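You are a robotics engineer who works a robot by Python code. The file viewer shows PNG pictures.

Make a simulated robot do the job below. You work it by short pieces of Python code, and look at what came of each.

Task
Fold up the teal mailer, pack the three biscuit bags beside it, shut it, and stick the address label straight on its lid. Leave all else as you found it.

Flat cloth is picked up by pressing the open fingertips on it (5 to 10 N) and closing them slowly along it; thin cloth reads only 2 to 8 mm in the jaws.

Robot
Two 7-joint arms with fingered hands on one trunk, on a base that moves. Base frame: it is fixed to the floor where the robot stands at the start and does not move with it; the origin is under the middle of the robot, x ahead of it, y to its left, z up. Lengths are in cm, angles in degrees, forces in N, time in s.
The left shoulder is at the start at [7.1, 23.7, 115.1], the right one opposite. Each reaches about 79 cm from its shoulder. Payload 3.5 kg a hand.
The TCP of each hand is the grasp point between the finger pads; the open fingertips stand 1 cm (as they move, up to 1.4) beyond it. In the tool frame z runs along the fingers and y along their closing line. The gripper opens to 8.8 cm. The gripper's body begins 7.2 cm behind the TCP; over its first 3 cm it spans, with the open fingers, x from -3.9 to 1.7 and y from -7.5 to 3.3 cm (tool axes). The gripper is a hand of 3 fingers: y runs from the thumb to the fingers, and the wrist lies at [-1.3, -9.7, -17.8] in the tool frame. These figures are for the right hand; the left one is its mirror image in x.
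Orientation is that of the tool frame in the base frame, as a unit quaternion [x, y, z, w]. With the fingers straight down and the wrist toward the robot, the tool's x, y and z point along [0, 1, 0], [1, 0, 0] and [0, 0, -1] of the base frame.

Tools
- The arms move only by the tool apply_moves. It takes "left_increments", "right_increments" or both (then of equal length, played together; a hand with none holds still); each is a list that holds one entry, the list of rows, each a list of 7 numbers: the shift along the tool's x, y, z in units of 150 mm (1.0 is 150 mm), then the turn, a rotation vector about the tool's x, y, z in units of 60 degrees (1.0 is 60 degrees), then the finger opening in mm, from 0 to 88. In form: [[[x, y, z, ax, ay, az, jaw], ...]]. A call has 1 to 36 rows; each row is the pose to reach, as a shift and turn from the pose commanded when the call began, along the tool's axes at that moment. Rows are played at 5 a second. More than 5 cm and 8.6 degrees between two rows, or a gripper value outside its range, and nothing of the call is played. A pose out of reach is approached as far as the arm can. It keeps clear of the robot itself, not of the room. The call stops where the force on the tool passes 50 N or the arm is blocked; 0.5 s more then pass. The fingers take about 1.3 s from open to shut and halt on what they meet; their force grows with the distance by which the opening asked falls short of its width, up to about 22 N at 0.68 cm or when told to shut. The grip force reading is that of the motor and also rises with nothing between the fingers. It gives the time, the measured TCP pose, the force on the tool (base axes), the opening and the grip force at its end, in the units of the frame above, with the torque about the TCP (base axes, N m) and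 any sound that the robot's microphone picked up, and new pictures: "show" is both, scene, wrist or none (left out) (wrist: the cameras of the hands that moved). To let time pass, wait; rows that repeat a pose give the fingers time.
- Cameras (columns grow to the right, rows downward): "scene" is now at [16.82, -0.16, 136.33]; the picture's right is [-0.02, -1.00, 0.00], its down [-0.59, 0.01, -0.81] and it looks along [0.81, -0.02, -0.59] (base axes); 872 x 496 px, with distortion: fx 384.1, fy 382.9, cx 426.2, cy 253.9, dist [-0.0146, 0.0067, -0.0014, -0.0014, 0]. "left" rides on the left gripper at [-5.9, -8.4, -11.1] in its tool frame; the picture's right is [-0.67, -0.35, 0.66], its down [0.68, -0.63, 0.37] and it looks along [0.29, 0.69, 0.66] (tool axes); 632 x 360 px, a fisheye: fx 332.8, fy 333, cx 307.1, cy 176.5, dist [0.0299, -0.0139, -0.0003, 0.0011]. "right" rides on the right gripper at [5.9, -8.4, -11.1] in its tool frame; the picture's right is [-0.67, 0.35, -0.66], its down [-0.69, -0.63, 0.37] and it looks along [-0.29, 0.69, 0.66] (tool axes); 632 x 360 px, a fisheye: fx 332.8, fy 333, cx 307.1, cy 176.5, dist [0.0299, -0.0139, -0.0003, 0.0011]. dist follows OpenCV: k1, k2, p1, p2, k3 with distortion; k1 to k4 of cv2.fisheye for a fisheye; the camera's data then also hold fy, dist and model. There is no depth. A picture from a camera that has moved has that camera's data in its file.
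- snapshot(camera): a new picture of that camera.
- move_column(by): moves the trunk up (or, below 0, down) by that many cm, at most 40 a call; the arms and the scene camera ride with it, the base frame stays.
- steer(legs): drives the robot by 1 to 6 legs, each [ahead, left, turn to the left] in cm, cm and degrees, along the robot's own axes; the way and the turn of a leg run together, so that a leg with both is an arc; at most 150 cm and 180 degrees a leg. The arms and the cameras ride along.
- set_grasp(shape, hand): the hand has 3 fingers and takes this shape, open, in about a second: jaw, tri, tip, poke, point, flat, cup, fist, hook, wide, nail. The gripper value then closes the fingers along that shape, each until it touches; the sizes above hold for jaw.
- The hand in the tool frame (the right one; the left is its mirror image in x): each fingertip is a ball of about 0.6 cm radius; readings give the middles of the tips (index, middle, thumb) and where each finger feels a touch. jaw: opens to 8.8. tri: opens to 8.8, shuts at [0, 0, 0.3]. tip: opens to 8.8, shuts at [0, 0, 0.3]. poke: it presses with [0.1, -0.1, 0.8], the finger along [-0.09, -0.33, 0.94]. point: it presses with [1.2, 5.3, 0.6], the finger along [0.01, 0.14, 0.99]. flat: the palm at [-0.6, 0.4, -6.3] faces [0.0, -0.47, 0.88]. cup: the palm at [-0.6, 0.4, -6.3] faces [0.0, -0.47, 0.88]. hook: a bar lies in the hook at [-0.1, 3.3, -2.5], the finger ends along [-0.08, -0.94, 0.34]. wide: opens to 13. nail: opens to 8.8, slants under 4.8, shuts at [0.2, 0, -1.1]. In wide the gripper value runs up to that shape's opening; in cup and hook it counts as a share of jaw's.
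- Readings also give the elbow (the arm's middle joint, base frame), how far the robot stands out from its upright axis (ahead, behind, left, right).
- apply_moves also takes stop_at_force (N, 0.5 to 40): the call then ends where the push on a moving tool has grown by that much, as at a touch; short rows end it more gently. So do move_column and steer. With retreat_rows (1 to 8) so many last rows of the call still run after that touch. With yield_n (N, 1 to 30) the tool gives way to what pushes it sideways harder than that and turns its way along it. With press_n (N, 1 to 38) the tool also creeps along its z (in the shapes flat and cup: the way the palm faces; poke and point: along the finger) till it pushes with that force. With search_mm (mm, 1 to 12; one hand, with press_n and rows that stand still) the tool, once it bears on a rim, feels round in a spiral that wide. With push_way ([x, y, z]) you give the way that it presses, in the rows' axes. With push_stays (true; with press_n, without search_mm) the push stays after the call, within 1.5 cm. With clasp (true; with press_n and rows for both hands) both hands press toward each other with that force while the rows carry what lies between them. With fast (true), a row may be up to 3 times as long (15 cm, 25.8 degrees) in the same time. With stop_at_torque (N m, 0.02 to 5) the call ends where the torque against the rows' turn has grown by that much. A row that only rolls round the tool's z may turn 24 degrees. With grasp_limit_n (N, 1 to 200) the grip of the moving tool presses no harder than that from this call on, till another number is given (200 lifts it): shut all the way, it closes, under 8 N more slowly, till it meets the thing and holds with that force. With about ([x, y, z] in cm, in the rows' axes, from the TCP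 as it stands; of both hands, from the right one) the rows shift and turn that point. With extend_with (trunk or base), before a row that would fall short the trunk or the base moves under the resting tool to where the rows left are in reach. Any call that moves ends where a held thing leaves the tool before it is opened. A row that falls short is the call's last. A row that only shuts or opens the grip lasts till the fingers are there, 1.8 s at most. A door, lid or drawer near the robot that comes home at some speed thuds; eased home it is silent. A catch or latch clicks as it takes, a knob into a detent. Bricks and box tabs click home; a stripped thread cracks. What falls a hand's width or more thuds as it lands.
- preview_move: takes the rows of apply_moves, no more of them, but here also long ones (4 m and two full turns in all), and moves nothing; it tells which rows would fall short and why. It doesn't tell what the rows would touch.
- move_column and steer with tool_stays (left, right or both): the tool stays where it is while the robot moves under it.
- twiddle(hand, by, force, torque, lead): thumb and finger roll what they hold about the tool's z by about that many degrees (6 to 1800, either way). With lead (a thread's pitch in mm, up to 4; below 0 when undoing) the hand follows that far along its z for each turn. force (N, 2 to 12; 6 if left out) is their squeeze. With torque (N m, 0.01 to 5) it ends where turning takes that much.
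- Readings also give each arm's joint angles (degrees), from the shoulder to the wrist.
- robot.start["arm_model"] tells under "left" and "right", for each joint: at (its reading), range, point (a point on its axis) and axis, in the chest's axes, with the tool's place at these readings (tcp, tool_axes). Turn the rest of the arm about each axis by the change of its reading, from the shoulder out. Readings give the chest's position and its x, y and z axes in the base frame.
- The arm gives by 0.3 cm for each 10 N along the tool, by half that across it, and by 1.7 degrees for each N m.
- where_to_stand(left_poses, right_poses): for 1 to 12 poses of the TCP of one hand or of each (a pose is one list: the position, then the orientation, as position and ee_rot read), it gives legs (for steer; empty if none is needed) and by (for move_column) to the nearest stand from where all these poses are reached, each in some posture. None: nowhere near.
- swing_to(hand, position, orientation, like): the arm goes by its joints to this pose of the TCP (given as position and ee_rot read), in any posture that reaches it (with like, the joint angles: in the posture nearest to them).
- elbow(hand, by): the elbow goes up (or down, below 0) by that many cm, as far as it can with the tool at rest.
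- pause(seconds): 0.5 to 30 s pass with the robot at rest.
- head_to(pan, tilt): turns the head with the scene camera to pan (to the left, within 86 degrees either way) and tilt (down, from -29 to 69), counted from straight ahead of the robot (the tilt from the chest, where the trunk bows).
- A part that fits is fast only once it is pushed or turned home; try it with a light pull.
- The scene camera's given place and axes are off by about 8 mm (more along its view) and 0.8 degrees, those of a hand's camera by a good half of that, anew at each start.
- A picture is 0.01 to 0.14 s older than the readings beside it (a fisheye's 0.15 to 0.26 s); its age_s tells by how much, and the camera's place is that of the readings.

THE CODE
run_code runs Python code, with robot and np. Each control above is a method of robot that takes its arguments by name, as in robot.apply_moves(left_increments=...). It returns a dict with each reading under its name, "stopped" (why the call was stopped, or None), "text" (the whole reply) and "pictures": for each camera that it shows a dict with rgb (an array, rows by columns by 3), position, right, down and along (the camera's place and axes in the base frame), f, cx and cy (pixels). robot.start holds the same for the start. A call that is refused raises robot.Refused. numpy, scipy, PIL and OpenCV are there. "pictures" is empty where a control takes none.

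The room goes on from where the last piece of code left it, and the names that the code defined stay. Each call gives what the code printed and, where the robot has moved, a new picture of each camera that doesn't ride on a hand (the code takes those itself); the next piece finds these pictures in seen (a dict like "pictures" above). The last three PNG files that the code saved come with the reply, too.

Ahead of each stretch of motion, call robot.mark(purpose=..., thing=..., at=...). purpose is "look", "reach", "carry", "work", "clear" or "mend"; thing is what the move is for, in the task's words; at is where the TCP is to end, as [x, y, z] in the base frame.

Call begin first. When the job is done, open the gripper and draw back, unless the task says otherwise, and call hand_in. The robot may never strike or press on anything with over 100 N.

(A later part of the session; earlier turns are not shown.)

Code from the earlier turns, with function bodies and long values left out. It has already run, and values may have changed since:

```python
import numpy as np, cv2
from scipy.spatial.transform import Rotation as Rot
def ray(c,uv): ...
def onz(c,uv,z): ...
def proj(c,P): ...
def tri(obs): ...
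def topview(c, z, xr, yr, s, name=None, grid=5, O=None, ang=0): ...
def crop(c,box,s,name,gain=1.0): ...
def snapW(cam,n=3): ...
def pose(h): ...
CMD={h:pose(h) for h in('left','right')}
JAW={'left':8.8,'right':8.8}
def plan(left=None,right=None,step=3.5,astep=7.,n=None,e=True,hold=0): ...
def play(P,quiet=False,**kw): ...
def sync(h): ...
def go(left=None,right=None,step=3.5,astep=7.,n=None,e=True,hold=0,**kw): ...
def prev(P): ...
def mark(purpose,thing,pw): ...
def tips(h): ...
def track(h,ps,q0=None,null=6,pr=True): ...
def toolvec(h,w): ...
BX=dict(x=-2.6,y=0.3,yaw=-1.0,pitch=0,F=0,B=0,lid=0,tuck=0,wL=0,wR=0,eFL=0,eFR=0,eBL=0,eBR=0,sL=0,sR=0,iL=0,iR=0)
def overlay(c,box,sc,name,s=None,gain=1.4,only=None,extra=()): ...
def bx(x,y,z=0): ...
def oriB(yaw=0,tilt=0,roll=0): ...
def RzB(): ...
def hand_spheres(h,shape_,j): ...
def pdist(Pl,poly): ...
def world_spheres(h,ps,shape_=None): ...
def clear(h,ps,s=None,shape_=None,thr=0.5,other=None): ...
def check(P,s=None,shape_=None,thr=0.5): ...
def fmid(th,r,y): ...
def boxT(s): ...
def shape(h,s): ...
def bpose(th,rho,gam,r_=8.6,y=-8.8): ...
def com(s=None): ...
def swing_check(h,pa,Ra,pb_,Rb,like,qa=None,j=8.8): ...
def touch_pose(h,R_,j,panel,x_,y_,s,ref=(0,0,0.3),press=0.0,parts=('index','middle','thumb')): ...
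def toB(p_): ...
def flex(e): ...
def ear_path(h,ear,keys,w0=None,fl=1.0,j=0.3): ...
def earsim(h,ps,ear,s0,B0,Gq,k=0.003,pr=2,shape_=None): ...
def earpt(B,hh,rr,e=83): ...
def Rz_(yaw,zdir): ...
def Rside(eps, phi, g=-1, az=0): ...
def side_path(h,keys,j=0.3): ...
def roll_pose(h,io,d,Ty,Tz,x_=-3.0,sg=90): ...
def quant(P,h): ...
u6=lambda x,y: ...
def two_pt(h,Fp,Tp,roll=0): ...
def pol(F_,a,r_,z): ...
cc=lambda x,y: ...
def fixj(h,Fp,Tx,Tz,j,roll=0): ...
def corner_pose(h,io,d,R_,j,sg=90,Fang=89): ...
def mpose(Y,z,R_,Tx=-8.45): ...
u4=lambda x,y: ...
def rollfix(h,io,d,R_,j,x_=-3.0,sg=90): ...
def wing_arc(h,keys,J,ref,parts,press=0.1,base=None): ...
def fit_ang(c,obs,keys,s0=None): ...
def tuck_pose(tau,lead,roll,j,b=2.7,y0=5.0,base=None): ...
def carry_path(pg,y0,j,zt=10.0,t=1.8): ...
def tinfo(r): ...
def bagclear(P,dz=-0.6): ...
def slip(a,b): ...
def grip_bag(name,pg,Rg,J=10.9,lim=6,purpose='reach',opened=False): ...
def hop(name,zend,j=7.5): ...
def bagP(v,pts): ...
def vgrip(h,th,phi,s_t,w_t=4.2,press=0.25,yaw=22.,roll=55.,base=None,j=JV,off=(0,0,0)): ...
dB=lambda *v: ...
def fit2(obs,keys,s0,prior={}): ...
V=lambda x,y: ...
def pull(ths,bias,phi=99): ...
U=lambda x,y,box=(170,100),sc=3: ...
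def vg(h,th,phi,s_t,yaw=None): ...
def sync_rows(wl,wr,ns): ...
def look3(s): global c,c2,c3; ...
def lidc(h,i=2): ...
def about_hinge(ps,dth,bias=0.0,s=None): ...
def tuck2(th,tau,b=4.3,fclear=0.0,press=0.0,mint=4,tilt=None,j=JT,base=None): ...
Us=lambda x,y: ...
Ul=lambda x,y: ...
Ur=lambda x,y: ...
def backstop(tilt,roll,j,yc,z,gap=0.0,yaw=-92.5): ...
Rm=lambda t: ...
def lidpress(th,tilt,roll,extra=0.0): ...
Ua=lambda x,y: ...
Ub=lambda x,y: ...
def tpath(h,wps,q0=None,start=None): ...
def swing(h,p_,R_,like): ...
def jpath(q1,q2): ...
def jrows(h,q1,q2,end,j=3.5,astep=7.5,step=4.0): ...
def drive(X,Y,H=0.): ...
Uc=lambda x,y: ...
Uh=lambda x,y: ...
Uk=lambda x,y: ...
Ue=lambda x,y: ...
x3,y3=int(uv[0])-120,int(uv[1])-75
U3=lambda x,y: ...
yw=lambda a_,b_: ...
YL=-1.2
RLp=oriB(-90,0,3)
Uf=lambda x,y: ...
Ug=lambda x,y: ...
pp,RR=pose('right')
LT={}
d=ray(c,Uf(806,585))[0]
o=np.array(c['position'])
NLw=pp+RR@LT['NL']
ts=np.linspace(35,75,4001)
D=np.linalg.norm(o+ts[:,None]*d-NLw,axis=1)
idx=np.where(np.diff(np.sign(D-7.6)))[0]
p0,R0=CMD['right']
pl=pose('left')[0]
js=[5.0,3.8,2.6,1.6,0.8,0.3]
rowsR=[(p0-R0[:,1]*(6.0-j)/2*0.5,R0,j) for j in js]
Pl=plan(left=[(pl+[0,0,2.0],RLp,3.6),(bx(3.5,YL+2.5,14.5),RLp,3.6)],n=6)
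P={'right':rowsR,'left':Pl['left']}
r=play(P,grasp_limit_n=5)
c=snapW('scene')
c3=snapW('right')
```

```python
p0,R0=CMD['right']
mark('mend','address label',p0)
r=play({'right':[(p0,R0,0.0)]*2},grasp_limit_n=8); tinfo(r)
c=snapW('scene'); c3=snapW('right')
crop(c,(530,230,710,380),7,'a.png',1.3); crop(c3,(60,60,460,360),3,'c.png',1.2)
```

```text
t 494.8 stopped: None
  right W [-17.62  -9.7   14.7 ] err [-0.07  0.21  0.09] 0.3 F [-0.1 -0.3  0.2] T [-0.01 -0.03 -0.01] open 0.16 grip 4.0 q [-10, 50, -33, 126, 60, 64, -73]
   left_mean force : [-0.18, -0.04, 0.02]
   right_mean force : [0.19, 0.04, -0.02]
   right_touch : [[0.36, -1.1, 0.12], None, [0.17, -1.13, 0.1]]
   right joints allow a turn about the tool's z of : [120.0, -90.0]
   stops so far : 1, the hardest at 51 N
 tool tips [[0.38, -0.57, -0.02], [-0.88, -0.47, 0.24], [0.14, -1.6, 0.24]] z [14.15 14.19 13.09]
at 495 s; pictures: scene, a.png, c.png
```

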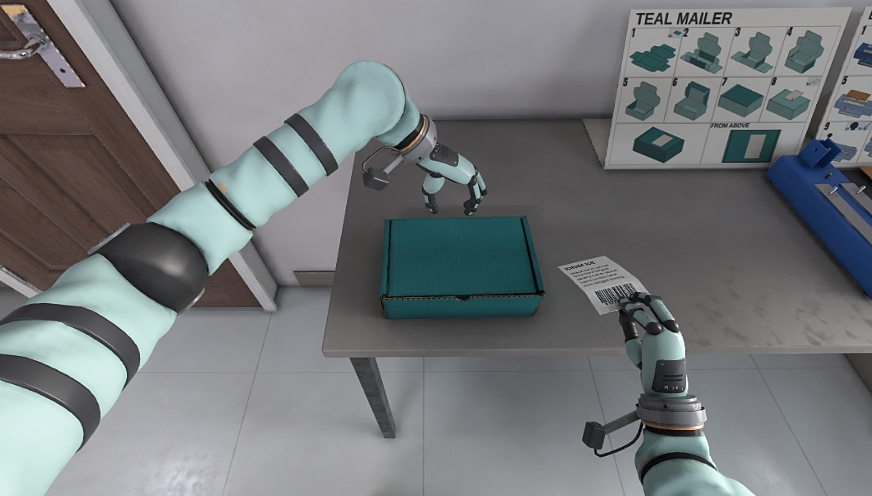

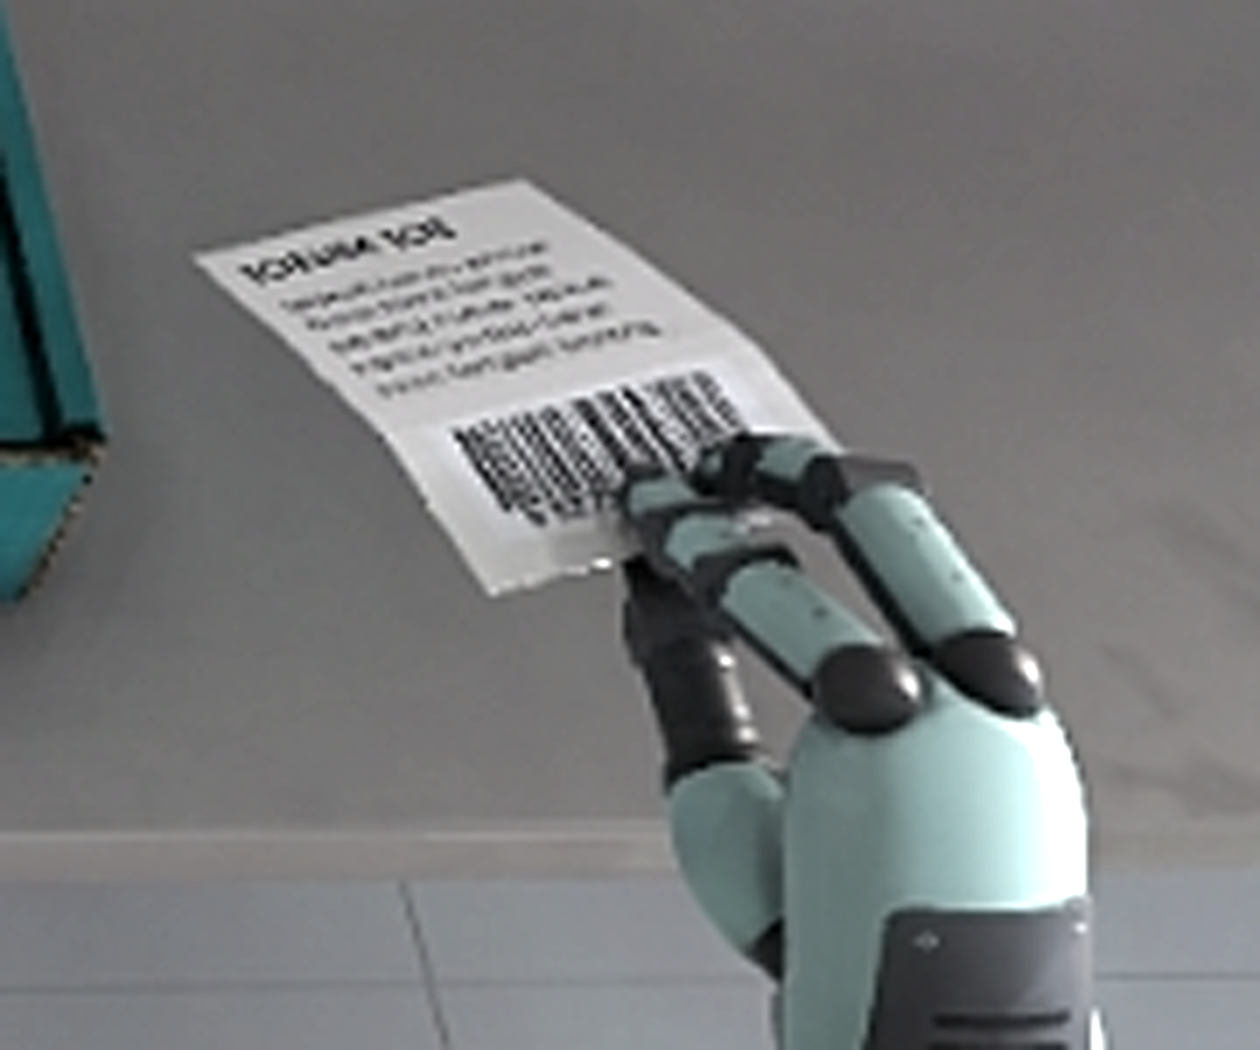

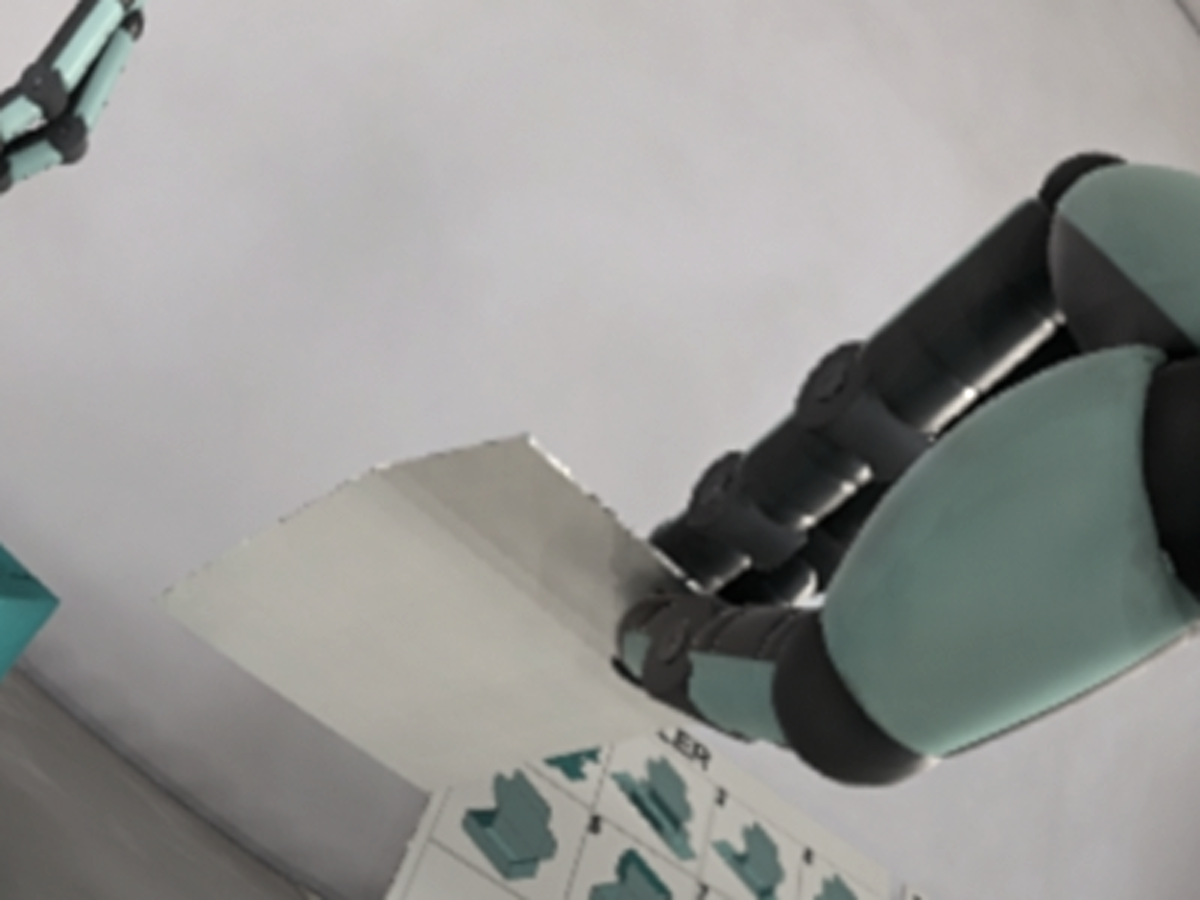

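```python
pp,RR=pose('right'); LT={}
for n,a_,b_ in[('NL',(492,597),(528,434)),('FL',(190,255),(158,600)),('FR',(524,178),(430,790)),('bendL',(372,415),(378,467))]:
    X,e=tri([(c,Uf(*a_)),(c3,Ug(*b_))]); LT[n]=(X-pp)@RR; print(n,LT[n].round(2),X.round(2),e)
wv=LT['FL']-LT['FR']; print('width',np.linalg.norm(wv),wv/np.linalg.norm(wv))
l1=LT['bendL']-LT['NL']; print('seg1',np.linalg.norm(l1),l1/np.linalg.norm(l1), 'dot',wv@l1/np.linalg.norm(wv)/np.linalg.norm(l1))
l2=LT['FL']-LT['bendL']; print('rest',np.linalg.norm(l2),l2/np.linalg.norm(l2), 'dot',wv@l2/np.linalg.norm(wv)/np.linalg.norm(l2))
print('near mid',LT['NL']-wv/np.linalg.norm(wv)*3.8)
```

```text
NL [ 3.66 -1.73 -1.12] [-19.17  -6.09  13.24] [array([-0.4, -0. ]), array([1.1, 0.4])]
FL [ 5.52 -3.44  9.99] [-8.73 -3.93  9.24] [array([ 0.1, -0. ]), array([-0.3, -0.1])]
FR [-1.97 -2.69 11.3 ] [ -7.07 -11.38   9.71] [array([-0.2, -0. ]), array([0.3, 0.1])]
bendL [ 4.43 -1.3   3.05] [-15.03  -5.2   12.79] [array([ 0.5, -0. ]), array([-1.2, -0.4])]
width 7.648939864881141 [ 0.98009961 -0.09894984 -0.17208628]
seg1 4.261362938711372 [0.18075891 0.10230119 0.97819256] dot -0.0012944680461474598
rest 7.341648208255583 [ 0.14914741 -0.29246232  0.94457442] dot 0.01257011267461923
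near mid [-0.06790873 -1.3571609  -0.46249084]
at 495 s; pictures: none, as the robot has not moved
```

```python
ex=wv/np.linalg.norm(wv); ez=l1-ex*(ex@l1); ez/=np.linalg.norm(ez); RLt=np.column_stack([ex,np.cross(ez,ex),ez]); NM=LT['NL']-ex*3.8
def lab(x,y,z,tilt,yaw=0.,j=0.0):
    R_=oriB(yaw,tilt,0)@RLt.T; return (bx(x,y,z)-R_@NM,R_,j)
wr=[lab(-9,-15,15,85,5),lab(-5.2,-6,14.3,84,1),lab(-4.3,YL,13.0,84)]
P=plan(right=wr,step=2.5,astep=5.)
Pall=plan(right=wr+[lab(-4.3,YL,11.4,83),lab(-4.55,YL,10.5,74),lab(-4.45,YL,9.7,63)],step=2.0,astep=5.)
check(Pall,thr=1.2); r=prev(Pall); track('right',Pall['right']); assert 'every row is in reach' in r['text']
mark('mend','address label',P['right'][-1][0])
r=play(P); tinfo(r)
c=snapW('scene'); c2=snapW('left'); c3=snapW('right')
crop(c,(x3,y3,x3+240,y3+160),5,'a.png',1.3); overlay(c2,(0,0,632,360),2,'b.png',BX)
```

```text
right 17 rows; near: {}
every row is in reach
right fingertips at the last pose, as now bent (base frame): [[86.7, 55.8, 88.0], [86.3, 54.5, 88.1], [86.2, 55.7, 87.1]]
right maxerr 0.0 qend [   7.   -0.  -37.  108.   84.   58. -126.] min [  -8.   -0.  -42.  100.   55.   58. -126.] max [ 12.  47. -33. 125.  84.  67. -75.] elbow [-51.  -6.   6.]
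t 497.9 stopped: None
  right W [-8.72  8.95 14.25] err [0.02 0.01 0.03] 0.4 F [ 0.5 -0.9 -0.7] T [0.01 0.01 0.01] open 0.0 grip 7.9 q [14, 9, -45, 103, 58, 70, -103]
   right_touch : [[0.49, -0.98, 0.12], [-1.03, -0.99, 0.25], [0.12, -1.0, 0.09]]
   right joints allow a turn about the tool's z of : [40.0, -130.0]
   stops so far : 1, the hardest at 51 N
 tool tips [[0.48, -0.58, 0.0], [-0.88, -0.47, 0.24], [0.07, -1.52, 0.16]] z [13.71 13.69 12.74]
at 498 s; pictures: scene, a.png, b.png
```

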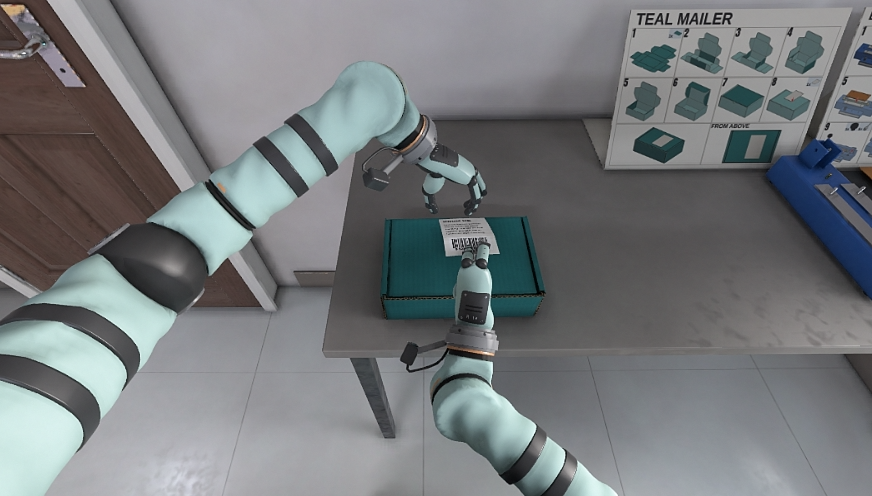

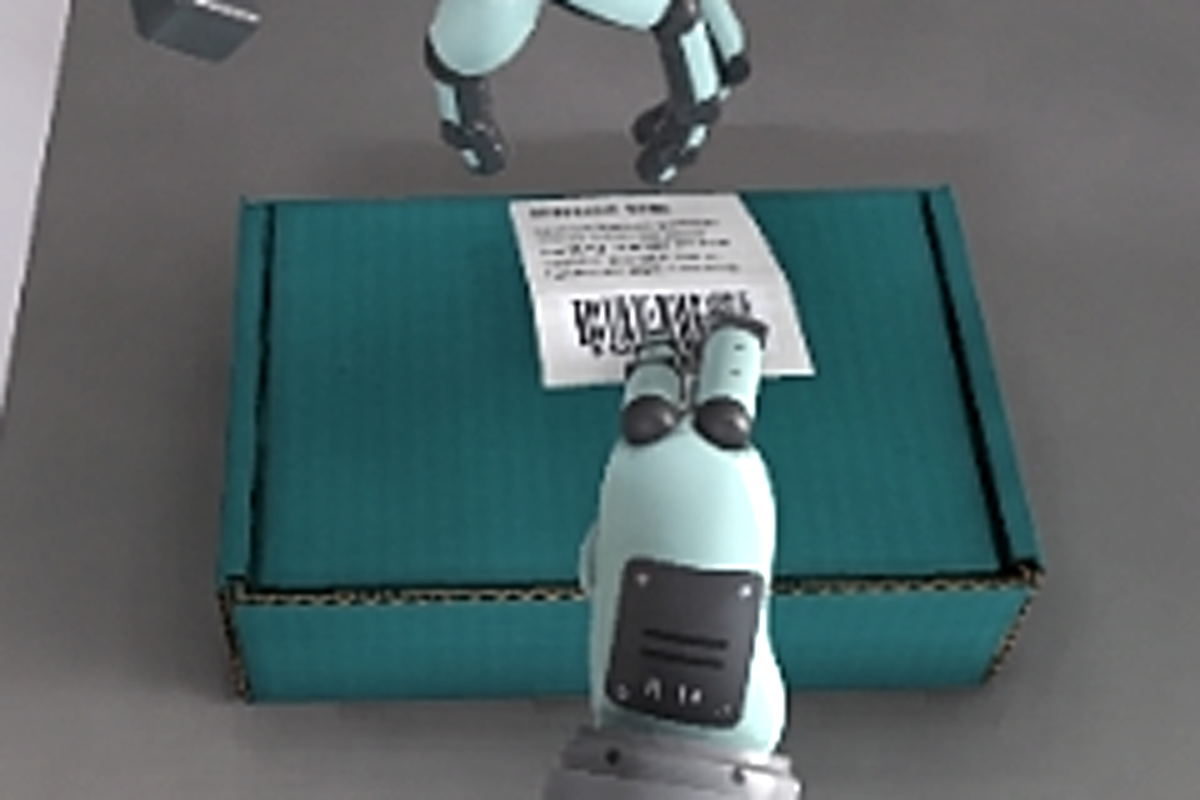

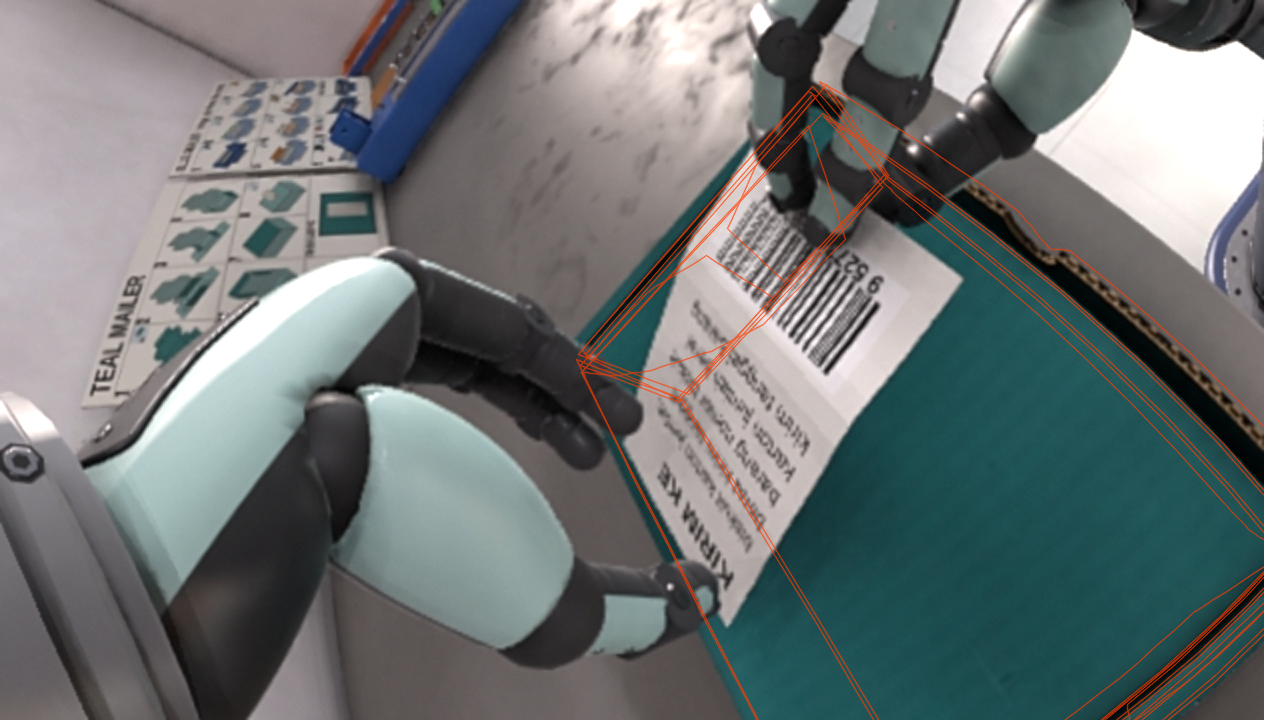

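```python
LB={}
for n,a_,b_ in[('FL',(508,199),(727,627)),('FR',(737,193),(624,446)),('NL',(544,389),(963,278))]:
    X,e=tri([(c,U3(*a_)),(c2,V(*b_))]); LB[n]=X; print(n,toB(X).round(2),e)
LB['NR']=onz(c,U3(815,374),LB['NL'][2]); print('NR',toB(LB['NR']).round(2))
print('yaw',yw(LB['NL'],LB['FL']),yw(LB['NR'],LB['FR']),yw(LB['FR'],LB['FL'])-90,yw(LB['NR'],LB['NL'])-90)
Q={n:onz(c,U3(*u),z) for n,u,z in[('BL',(274,205),7.6),('BR',(921,190),7.6),('FL',(263,584),7.25),('FR',(1002,569),7.25)]}
print('lid yaw',yw(Q['FL'],Q['BL']),yw(Q['FR'],Q['BR']),yw(Q['BR'],Q['BL'])-90,yw(Q['FR'],Q['FL'])-90,[toB(q).round(2).tolist() for q in Q.values()])
```

```text
FL [ 5.77  3.29 10.03] [array([ 0.2, -0.2]), array([0.8, 0.2])]
FR [ 6.3  -4.31  9.56] [array([ 0.2, -0.5]), array([ 1.2, -0. ])]
NL [-4.59  2.68 13.56] [array([ 1. , -0.8]), array([4.2, 1.3])]
NR [-4.42 -4.78 13.56]
yaw 4.6553566841464855 3.812890036628723 5.3307662682965855 2.6059010716673043
lid yaw 1.7038444414203207 0.845464978587649 1.3834560673053318 0.988431198043088 [[7.92, 11.2, 7.6], [7.95, -11.04, 7.6], [-7.0, 11.09, 7.25], [-7.12, -10.92, 7.25]]
at 498 s; pictures: none, as the robot has not moved
```

```python
def lab(x,y,z,tilt,yaw=-2.5,j=0.0):
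    R_=oriB(yaw,tilt,0)@Rot.from_euler('z',-2.0,degrees=True).as_matrix()@RLt.T; return (bx(x,y,z)-R_@NM,R_,j)
wr=[lab(-4.2,YL,12.1,83.5),lab(-4.2,YL,11.1,82),lab(-4.45,YL,10.3,74),lab(-4.35,YL,9.45,63)]
wl=[(bx(4.0,YL+1.0,12.8),RLp,3.6),(bx(4.1,YL+0.1,9.9),RLp,3.6)]
P=plan(left=wl,right=wr,step=0.7,astep=3.)
check(P,thr=1.5); r=prev(P); assert 'every row is in reach' in r['text']
mark('mend','address label onto the lid',P['right'][-1][0])
r=play(P,stop_at_force=5); tinfo(r)
c=snapW('scene'); c2=snapW('left'); c3=snapW('right')
topview(c,7.5,(-16,6),(-4,25),40,'a.png',False); crop(c2,(200,0,632,360),3,'b.png',1.1); crop(c3,(100,120,420,360),4,'c.png',1.3)
```

```text
left 11 rows; near: {}
right 11 rows; near: {}
every row is in reach
left fingertips at the last pose, as now bent (base frame): [[93.0, 51.0, 87.3], [94.3, 50.5, 87.5], [95.0, 55.5, 87.5]]
right fingertips at the last pose, as now bent (base frame): [[86.9, 55.8, 87.8], [86.4, 54.5, 87.9], [86.4, 55.6, 86.9]]
t 500.9 stopped: None
  left W [-1.01  9.46  9.66] err [ 0.07  0.1  -0.24] 0.3 F [ 0.   0.2 -0.2] T [0.02 0.01 0.01] open 3.66 grip 0.0 q [72, 14, -44, 58, 100, -81, -23]
  right W [-8.53  9.1  10.33] err [-0.12  0.16 -0.  ] 0.2 F [-0.5 -0.9  0.3] T [ 0.01  0.   -0.01] open 0.15 grip 7.8 q [17, 11, -47, 108, 84, 79, -130]
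   right_touch : [[0.4, -0.9, 0.07], [-1.07, -0.91, 0.32], [0.13, -1.01, 0.06]]
   left joints allow a turn about the tool's z of : [20.0, -140.0]
   right joints allow a turn about the tool's z of : [40.0, -90.0]
   stops so far : 1, the hardest at 51 N
 tool tips [[0.38, -0.49, 0.05], [-0.97, -0.41, 0.23], [0.11, -1.36, 0.26]] z [9.88 9.9  9.04]
at 501 s; pictures: scene, a.png, b.png, c.png
```

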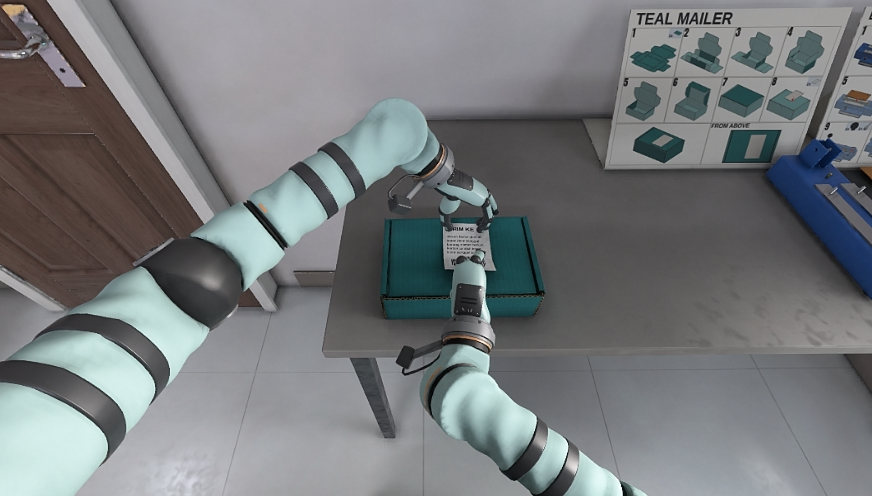

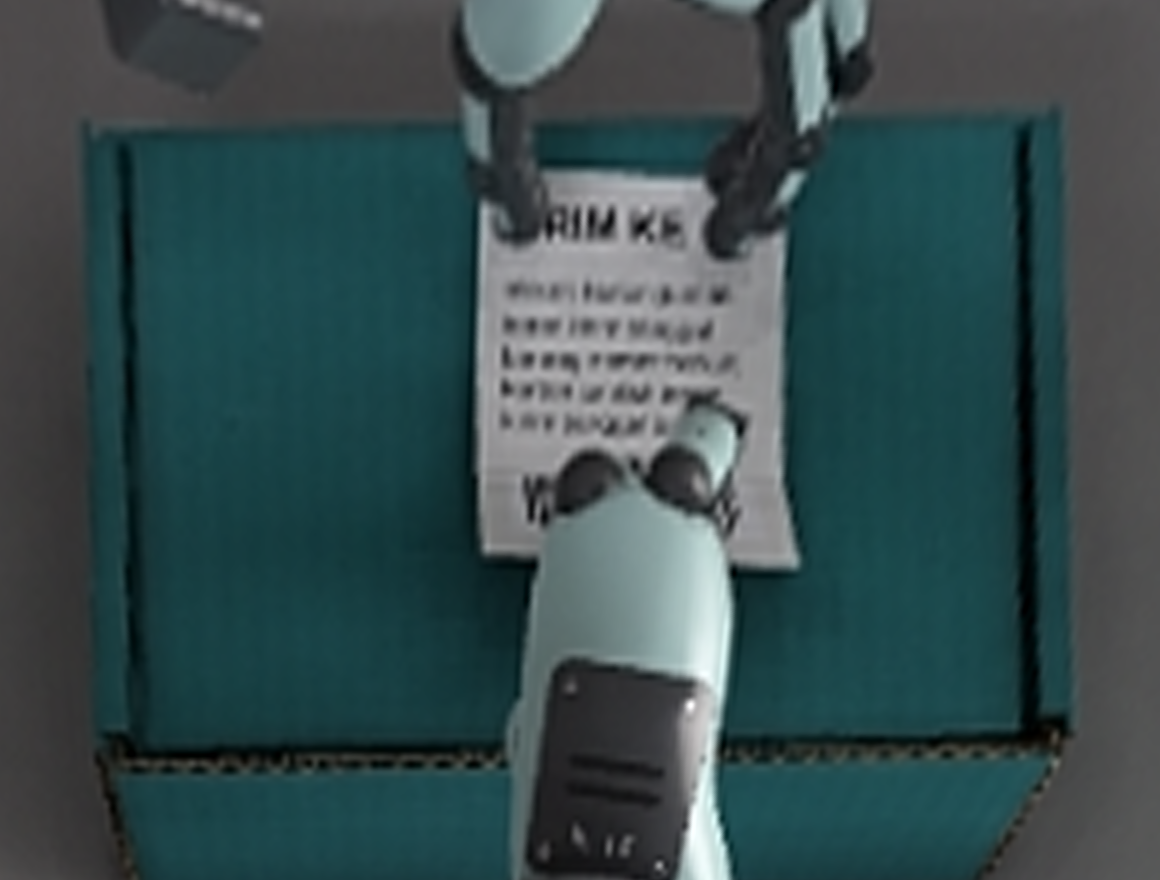

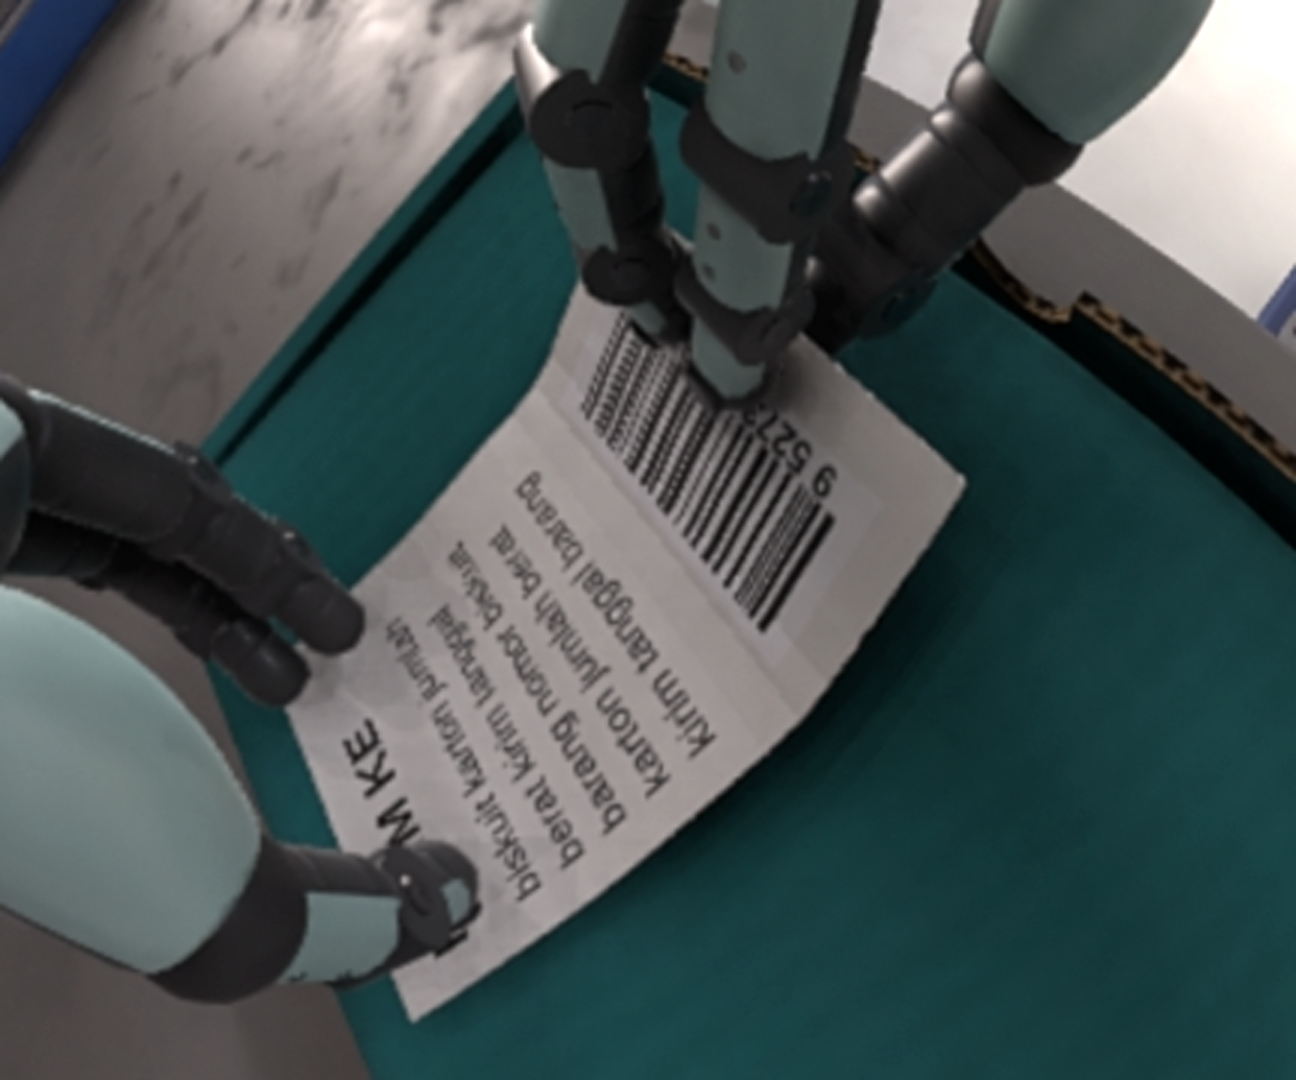

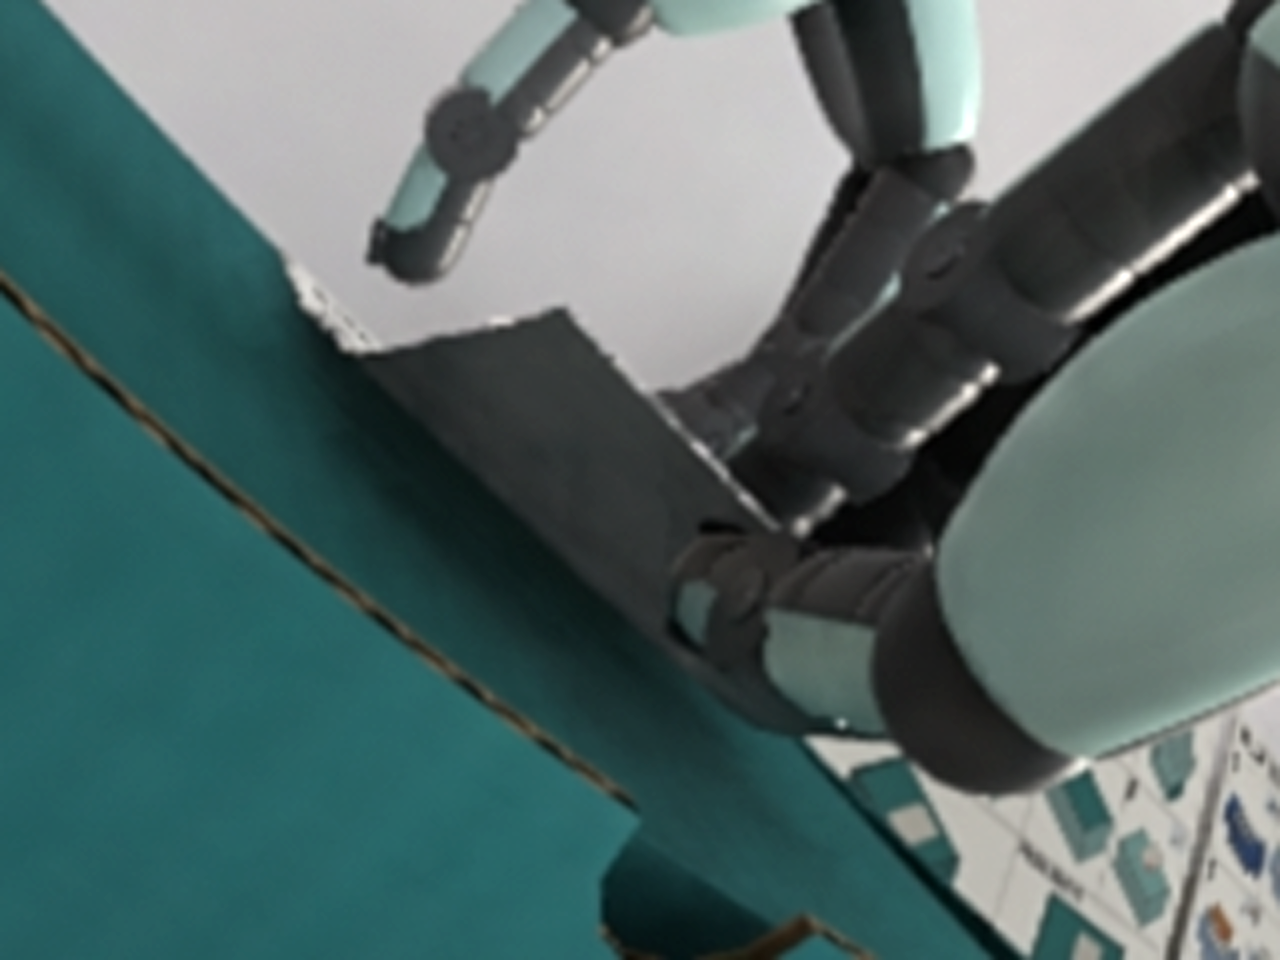

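```python
crop(c,(430,205,510,285),14,'a.png',1.2)
Ul3=lambda x,y:(200+(x+.5)/3-.5,(y+.5)/3-.5)
for z in(7.6,7.8,8.0):
    a_=onz(c2,Ul3(413,1022),z); b_=onz(c2,Ul3(288,712),7.62); print(z,toB(a_).round(2),toB(b_).round(2),'far edge',(yw(b_,a_)-90).round(1))
for z in(7.9,8.1,8.3):
    h_=onz(c2,Ul3(800,722),z); g_=onz(c2,Ul3(528,392),z); print(z,toB(h_).round(2),toB(g_).round(2),np.linalg.norm(h_-g_).round(2),'hinge',(yw(g_,h_)-90).round(1))
```

```text
7.6 [6.8  2.09 7.6 ] [ 6.46 -4.41  7.62] far edge -1.7
7.8 [6.65 2.16 7.8 ] [ 6.46 -4.41  7.62] far edge -0.4
8.0 [6.51 2.23 8.  ] [ 6.46 -4.41  7.62] far edge 0.9
7.9 [-0.89  2.36  7.9 ] [-1.04 -5.22  7.9 ] 7.58 hinge 0.2
8.1 [-0.92  2.43  8.1 ] [-1.06 -5.03  8.1 ] 7.47 hinge 0.2
8.3 [-0.94  2.5   8.3 ] [-1.09 -4.84  8.3 ] 7.35 hinge 0.2
at 501 s; pictures: a.png
```

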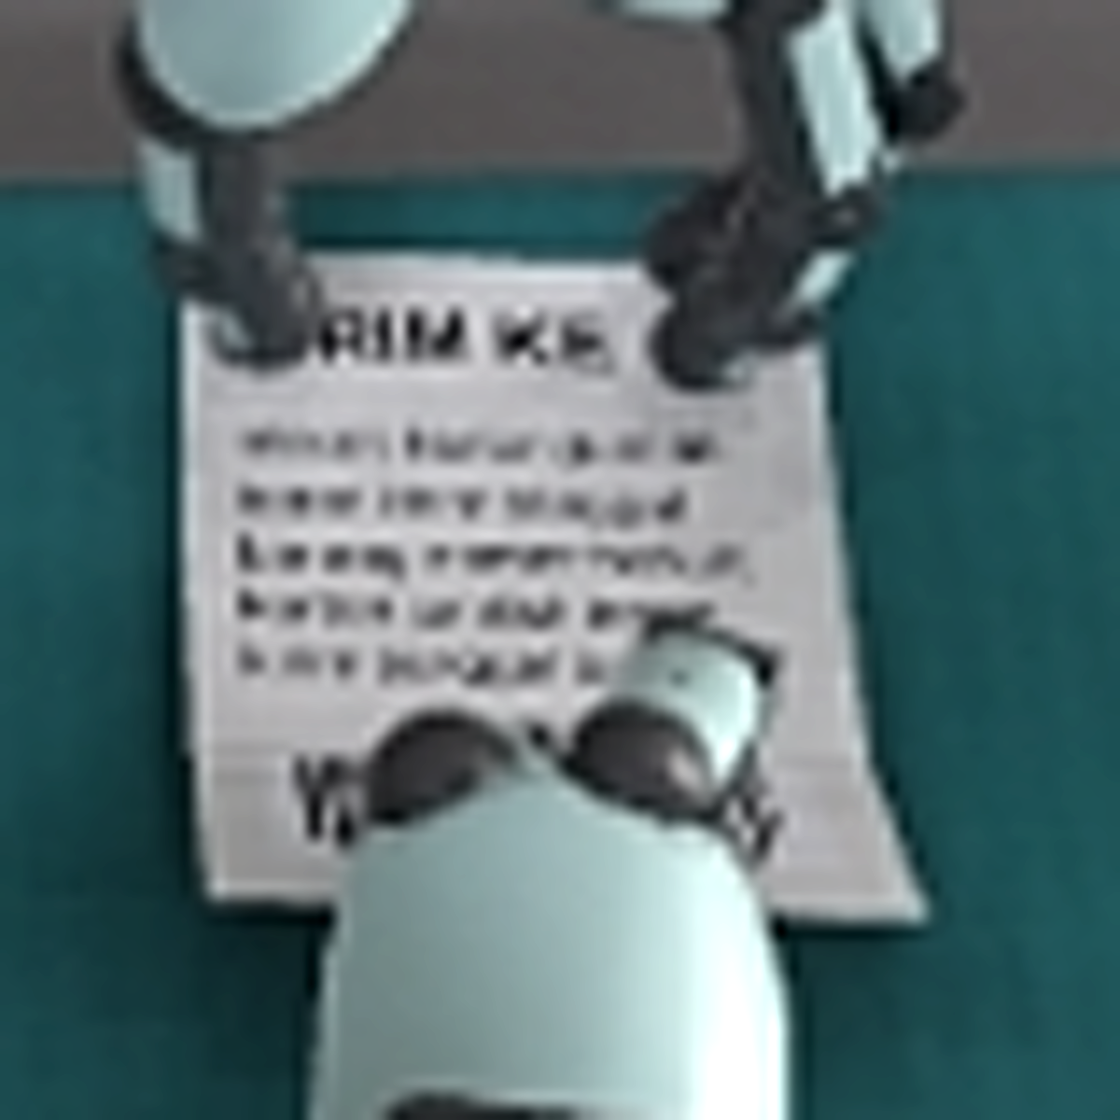

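```python
def lab(x,y,z,tilt,yaw=-0.5,j=0.0):
    R_=oriB(yaw,tilt,0)@Rot.from_euler('z',-3.5,degrees=True).as_matrix()@RLt.T; return (bx(x,y,z)-R_@NM,R_,j)
P=plan(right=[lab(-4.45,YL-0.37,9.4,63)],left=[(bx(4.1,YL-0.1,9.35),RLp,3.6)],n=3)
mark('mend','address label',P['right'][-1][0])
r=play(P,stop_at_force=5)
c=snapW('scene'); c2=snapW('left')
topview(c,7.5,(-16,6),(-4,25),40,'a.png',False); crop(c2,(200,0,632,360),3,'b.png',1.1)
```

```text
t 501.9 stopped: None
  left W [-0.85  9.21  9.18] err [ 0.23  0.05 -0.17] 0.3 F [ 0.6 -0.4  0.2] T [ 0.03 -0.02  0.02] open 3.66 grip 0.2 q [72, 14, -44, 57, 99, -80, -24]
  right W [-8.55  8.75 10.41] err [-0.06  0.1   0.12] 0.3 F [ 0.3  0.4 -0.3] T [-0.01  0.01  0.  ] open 0.0 grip 8.3 q [17, 14, -48, 110, 87, 76, -130]
   right_touch : [[0.53, -1.04, 0.03], [-0.95, -0.93, 0.22], [0.09, -1.01, 0.21]]
   left joints allow a turn about the tool's z of : [20.0, -140.0]
   right joints allow a turn about the tool's z of : [40.0, -90.0]
   stops so far : 1, the hardest at 51 N
at 502 s; pictures: scene, a.png, b.png
```

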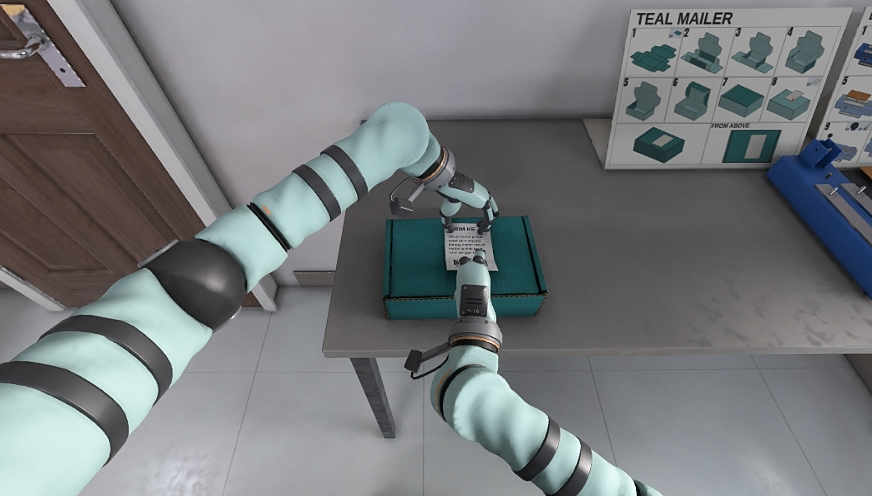

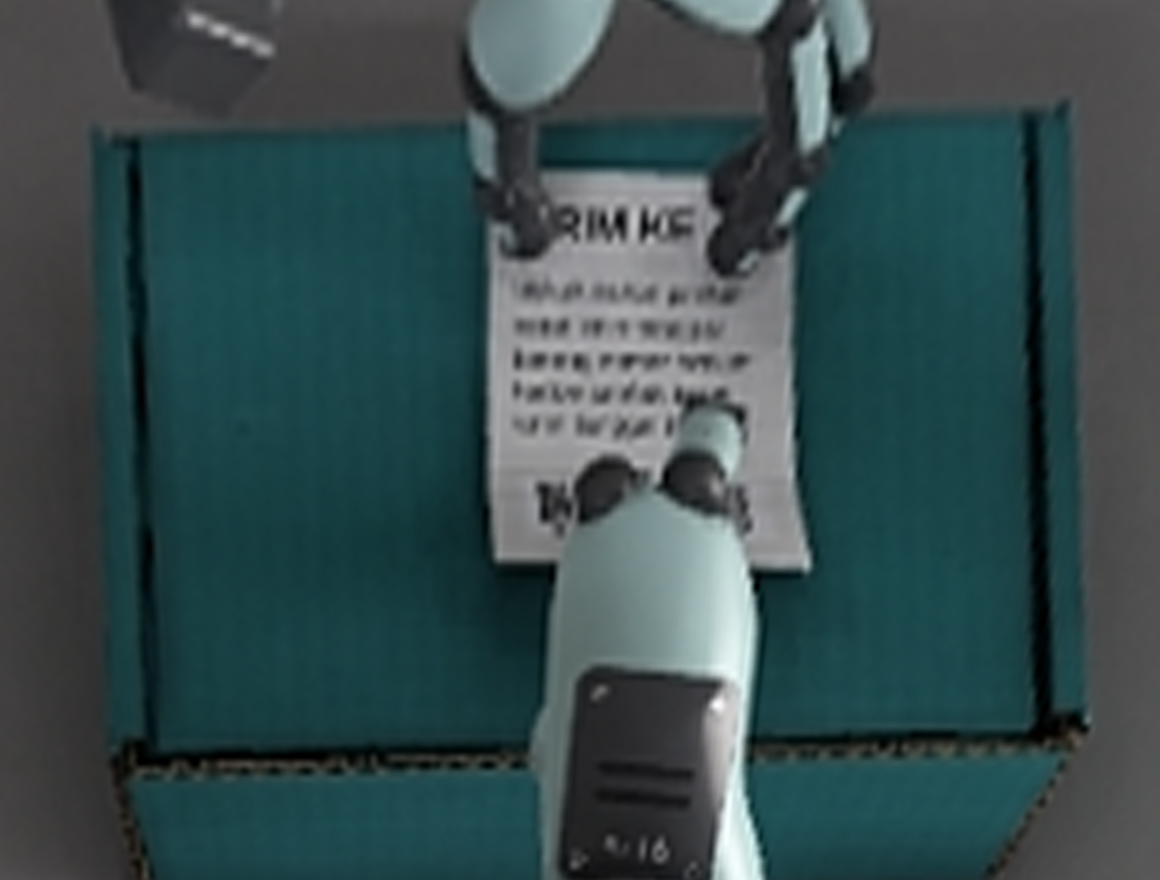

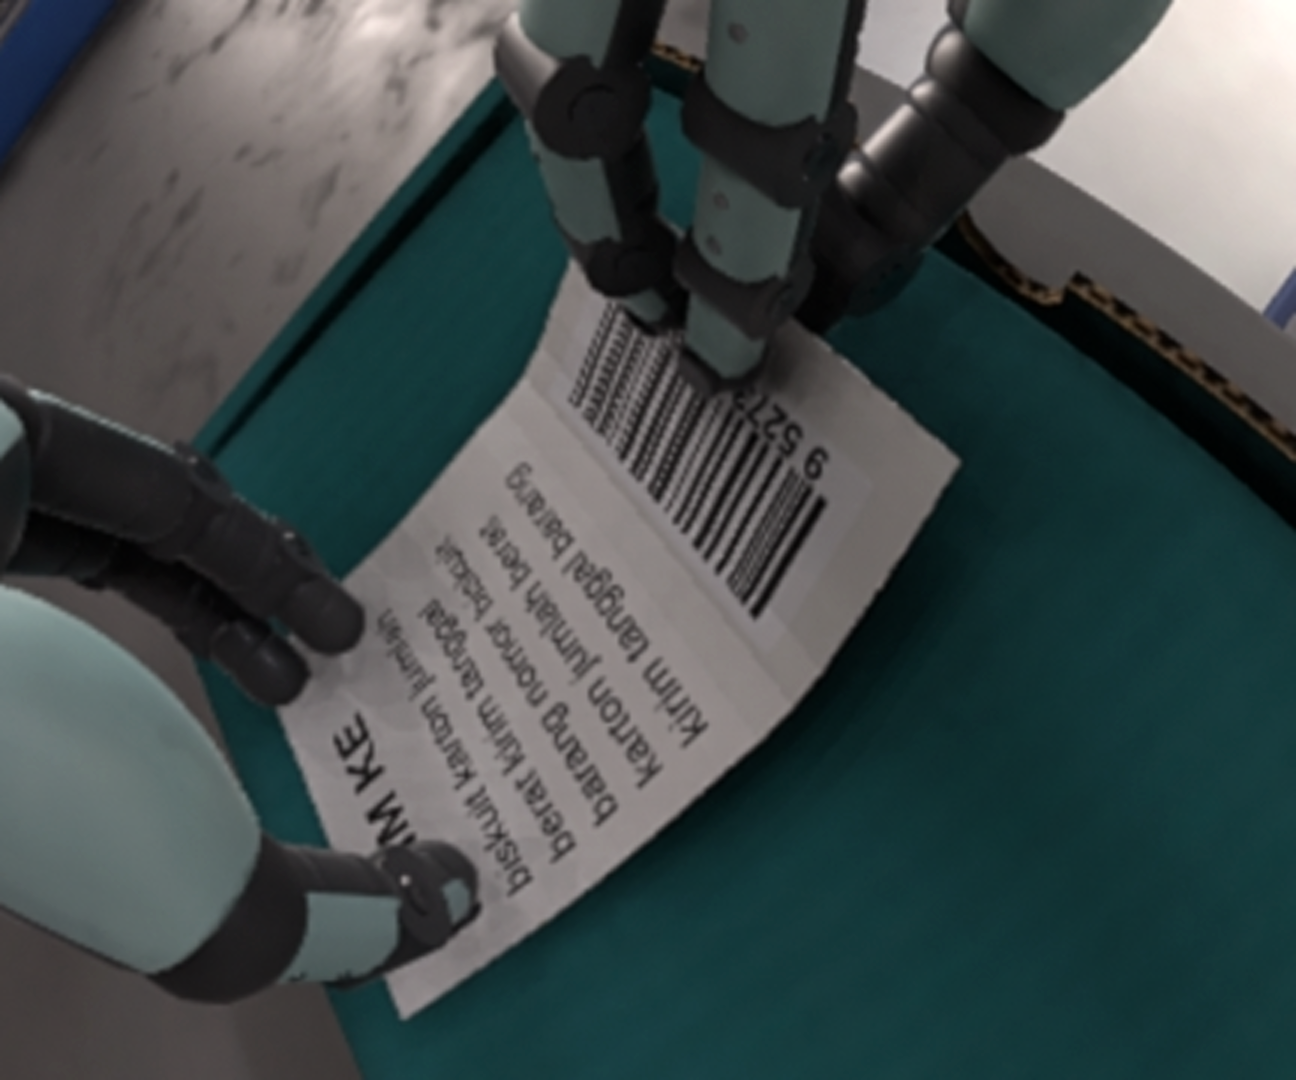

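```python
BX['y']-=0.25; BX['yaw']=1.8
mark('work','press the address label on the lid',bx(4.1,YL+0.1,8.5))
r=go(left=[(CMD['left'][0]+[0,0,-1.1],RLp,3.6)],step=0.35,e=False,stop_at_force=3,quiet=True)
r=play({'left':[(*CMD['left'],JAW['left'])]*4},press_n=14,push_stays=True,push_way=toolvec('left',(0,0,-1)))
print([toB(t).round(2).tolist() for t in tips('left')])
p0,R0=CMD['right']
mark('clear','address label',p0)
r=play({'right':[(p0+R0[:,1]*0.1,R0,2.0)]*2}); tinfo(r)
c=snapW('scene'); c2=snapW('left'); c3=snapW('right')
topview(c,7.5,(-16,6),(-4,25),40,'a.png',False); crop(c2,(200,0,632,360),3,'b.png',1.1); crop(c3,(100,120,420,360),4,'c.png',1.3)
```

```text
t 504.5 stopped: None
  left W [-0.99  9.23  8.66] err [-0.03  0.01 -0.02] 0.3 F [ 0.4 -0.1 14.6] T [ 0.27  0.04 -0.01] open 3.67 grip 0.1 q [72, 13, -44, 56, 99, -80, -25]
   left_mean force : [0.38, -0.29, 12.84]
   left_still pressing with : 14
   left_touch : [[-0.92, 2.48, 1.08], None, [-0.2, -2.82, 1.03]]
   right_mean force : [0.34, 0.01, -0.1]
   right_touch : [[0.46, -1.04, 0.07], [-0.85, -0.93, 0.35], [0.09, -1.06, 0.11]]
   left joints allow a turn about the tool's z of : [20.0, -140.0]
   stops so far : 1, the hardest at 51 N
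[[3.71, -3.41, 8.3], [5.08, -3.58, 8.4], [4.25, 1.33, 8.32]]
t 505.4 stopped: None
  right W [-8.56  8.71 10.41] err [-0.12  0.07  0.04] 0.2 F [ 1.5 -0.3 -0.1] T [ 0.   -0.03  0.  ] open 0.4 grip 0.0 q [17, 14, -48, 110, 87, 76, -130]
   left_still pressing with : 14
   left_touch : [[-0.9, 2.52, 0.98], None, [-0.34, -2.78, 0.97]]
   right_touch : [None, None, [0.14, -1.5, -0.08]]
   right joints allow a turn about the tool's z of : [40.0, -90.0]
   stops so far : 1, the hardest at 51 N
 tool tips [[0.58, -0.14, 0.19], [-0.95, 0.2, 0.23], [0.1, -2.06, 0.13]] z [10.15 10.52  8.6 ]
at 506 s; pictures: scene, a.png, b.png, c.png
```

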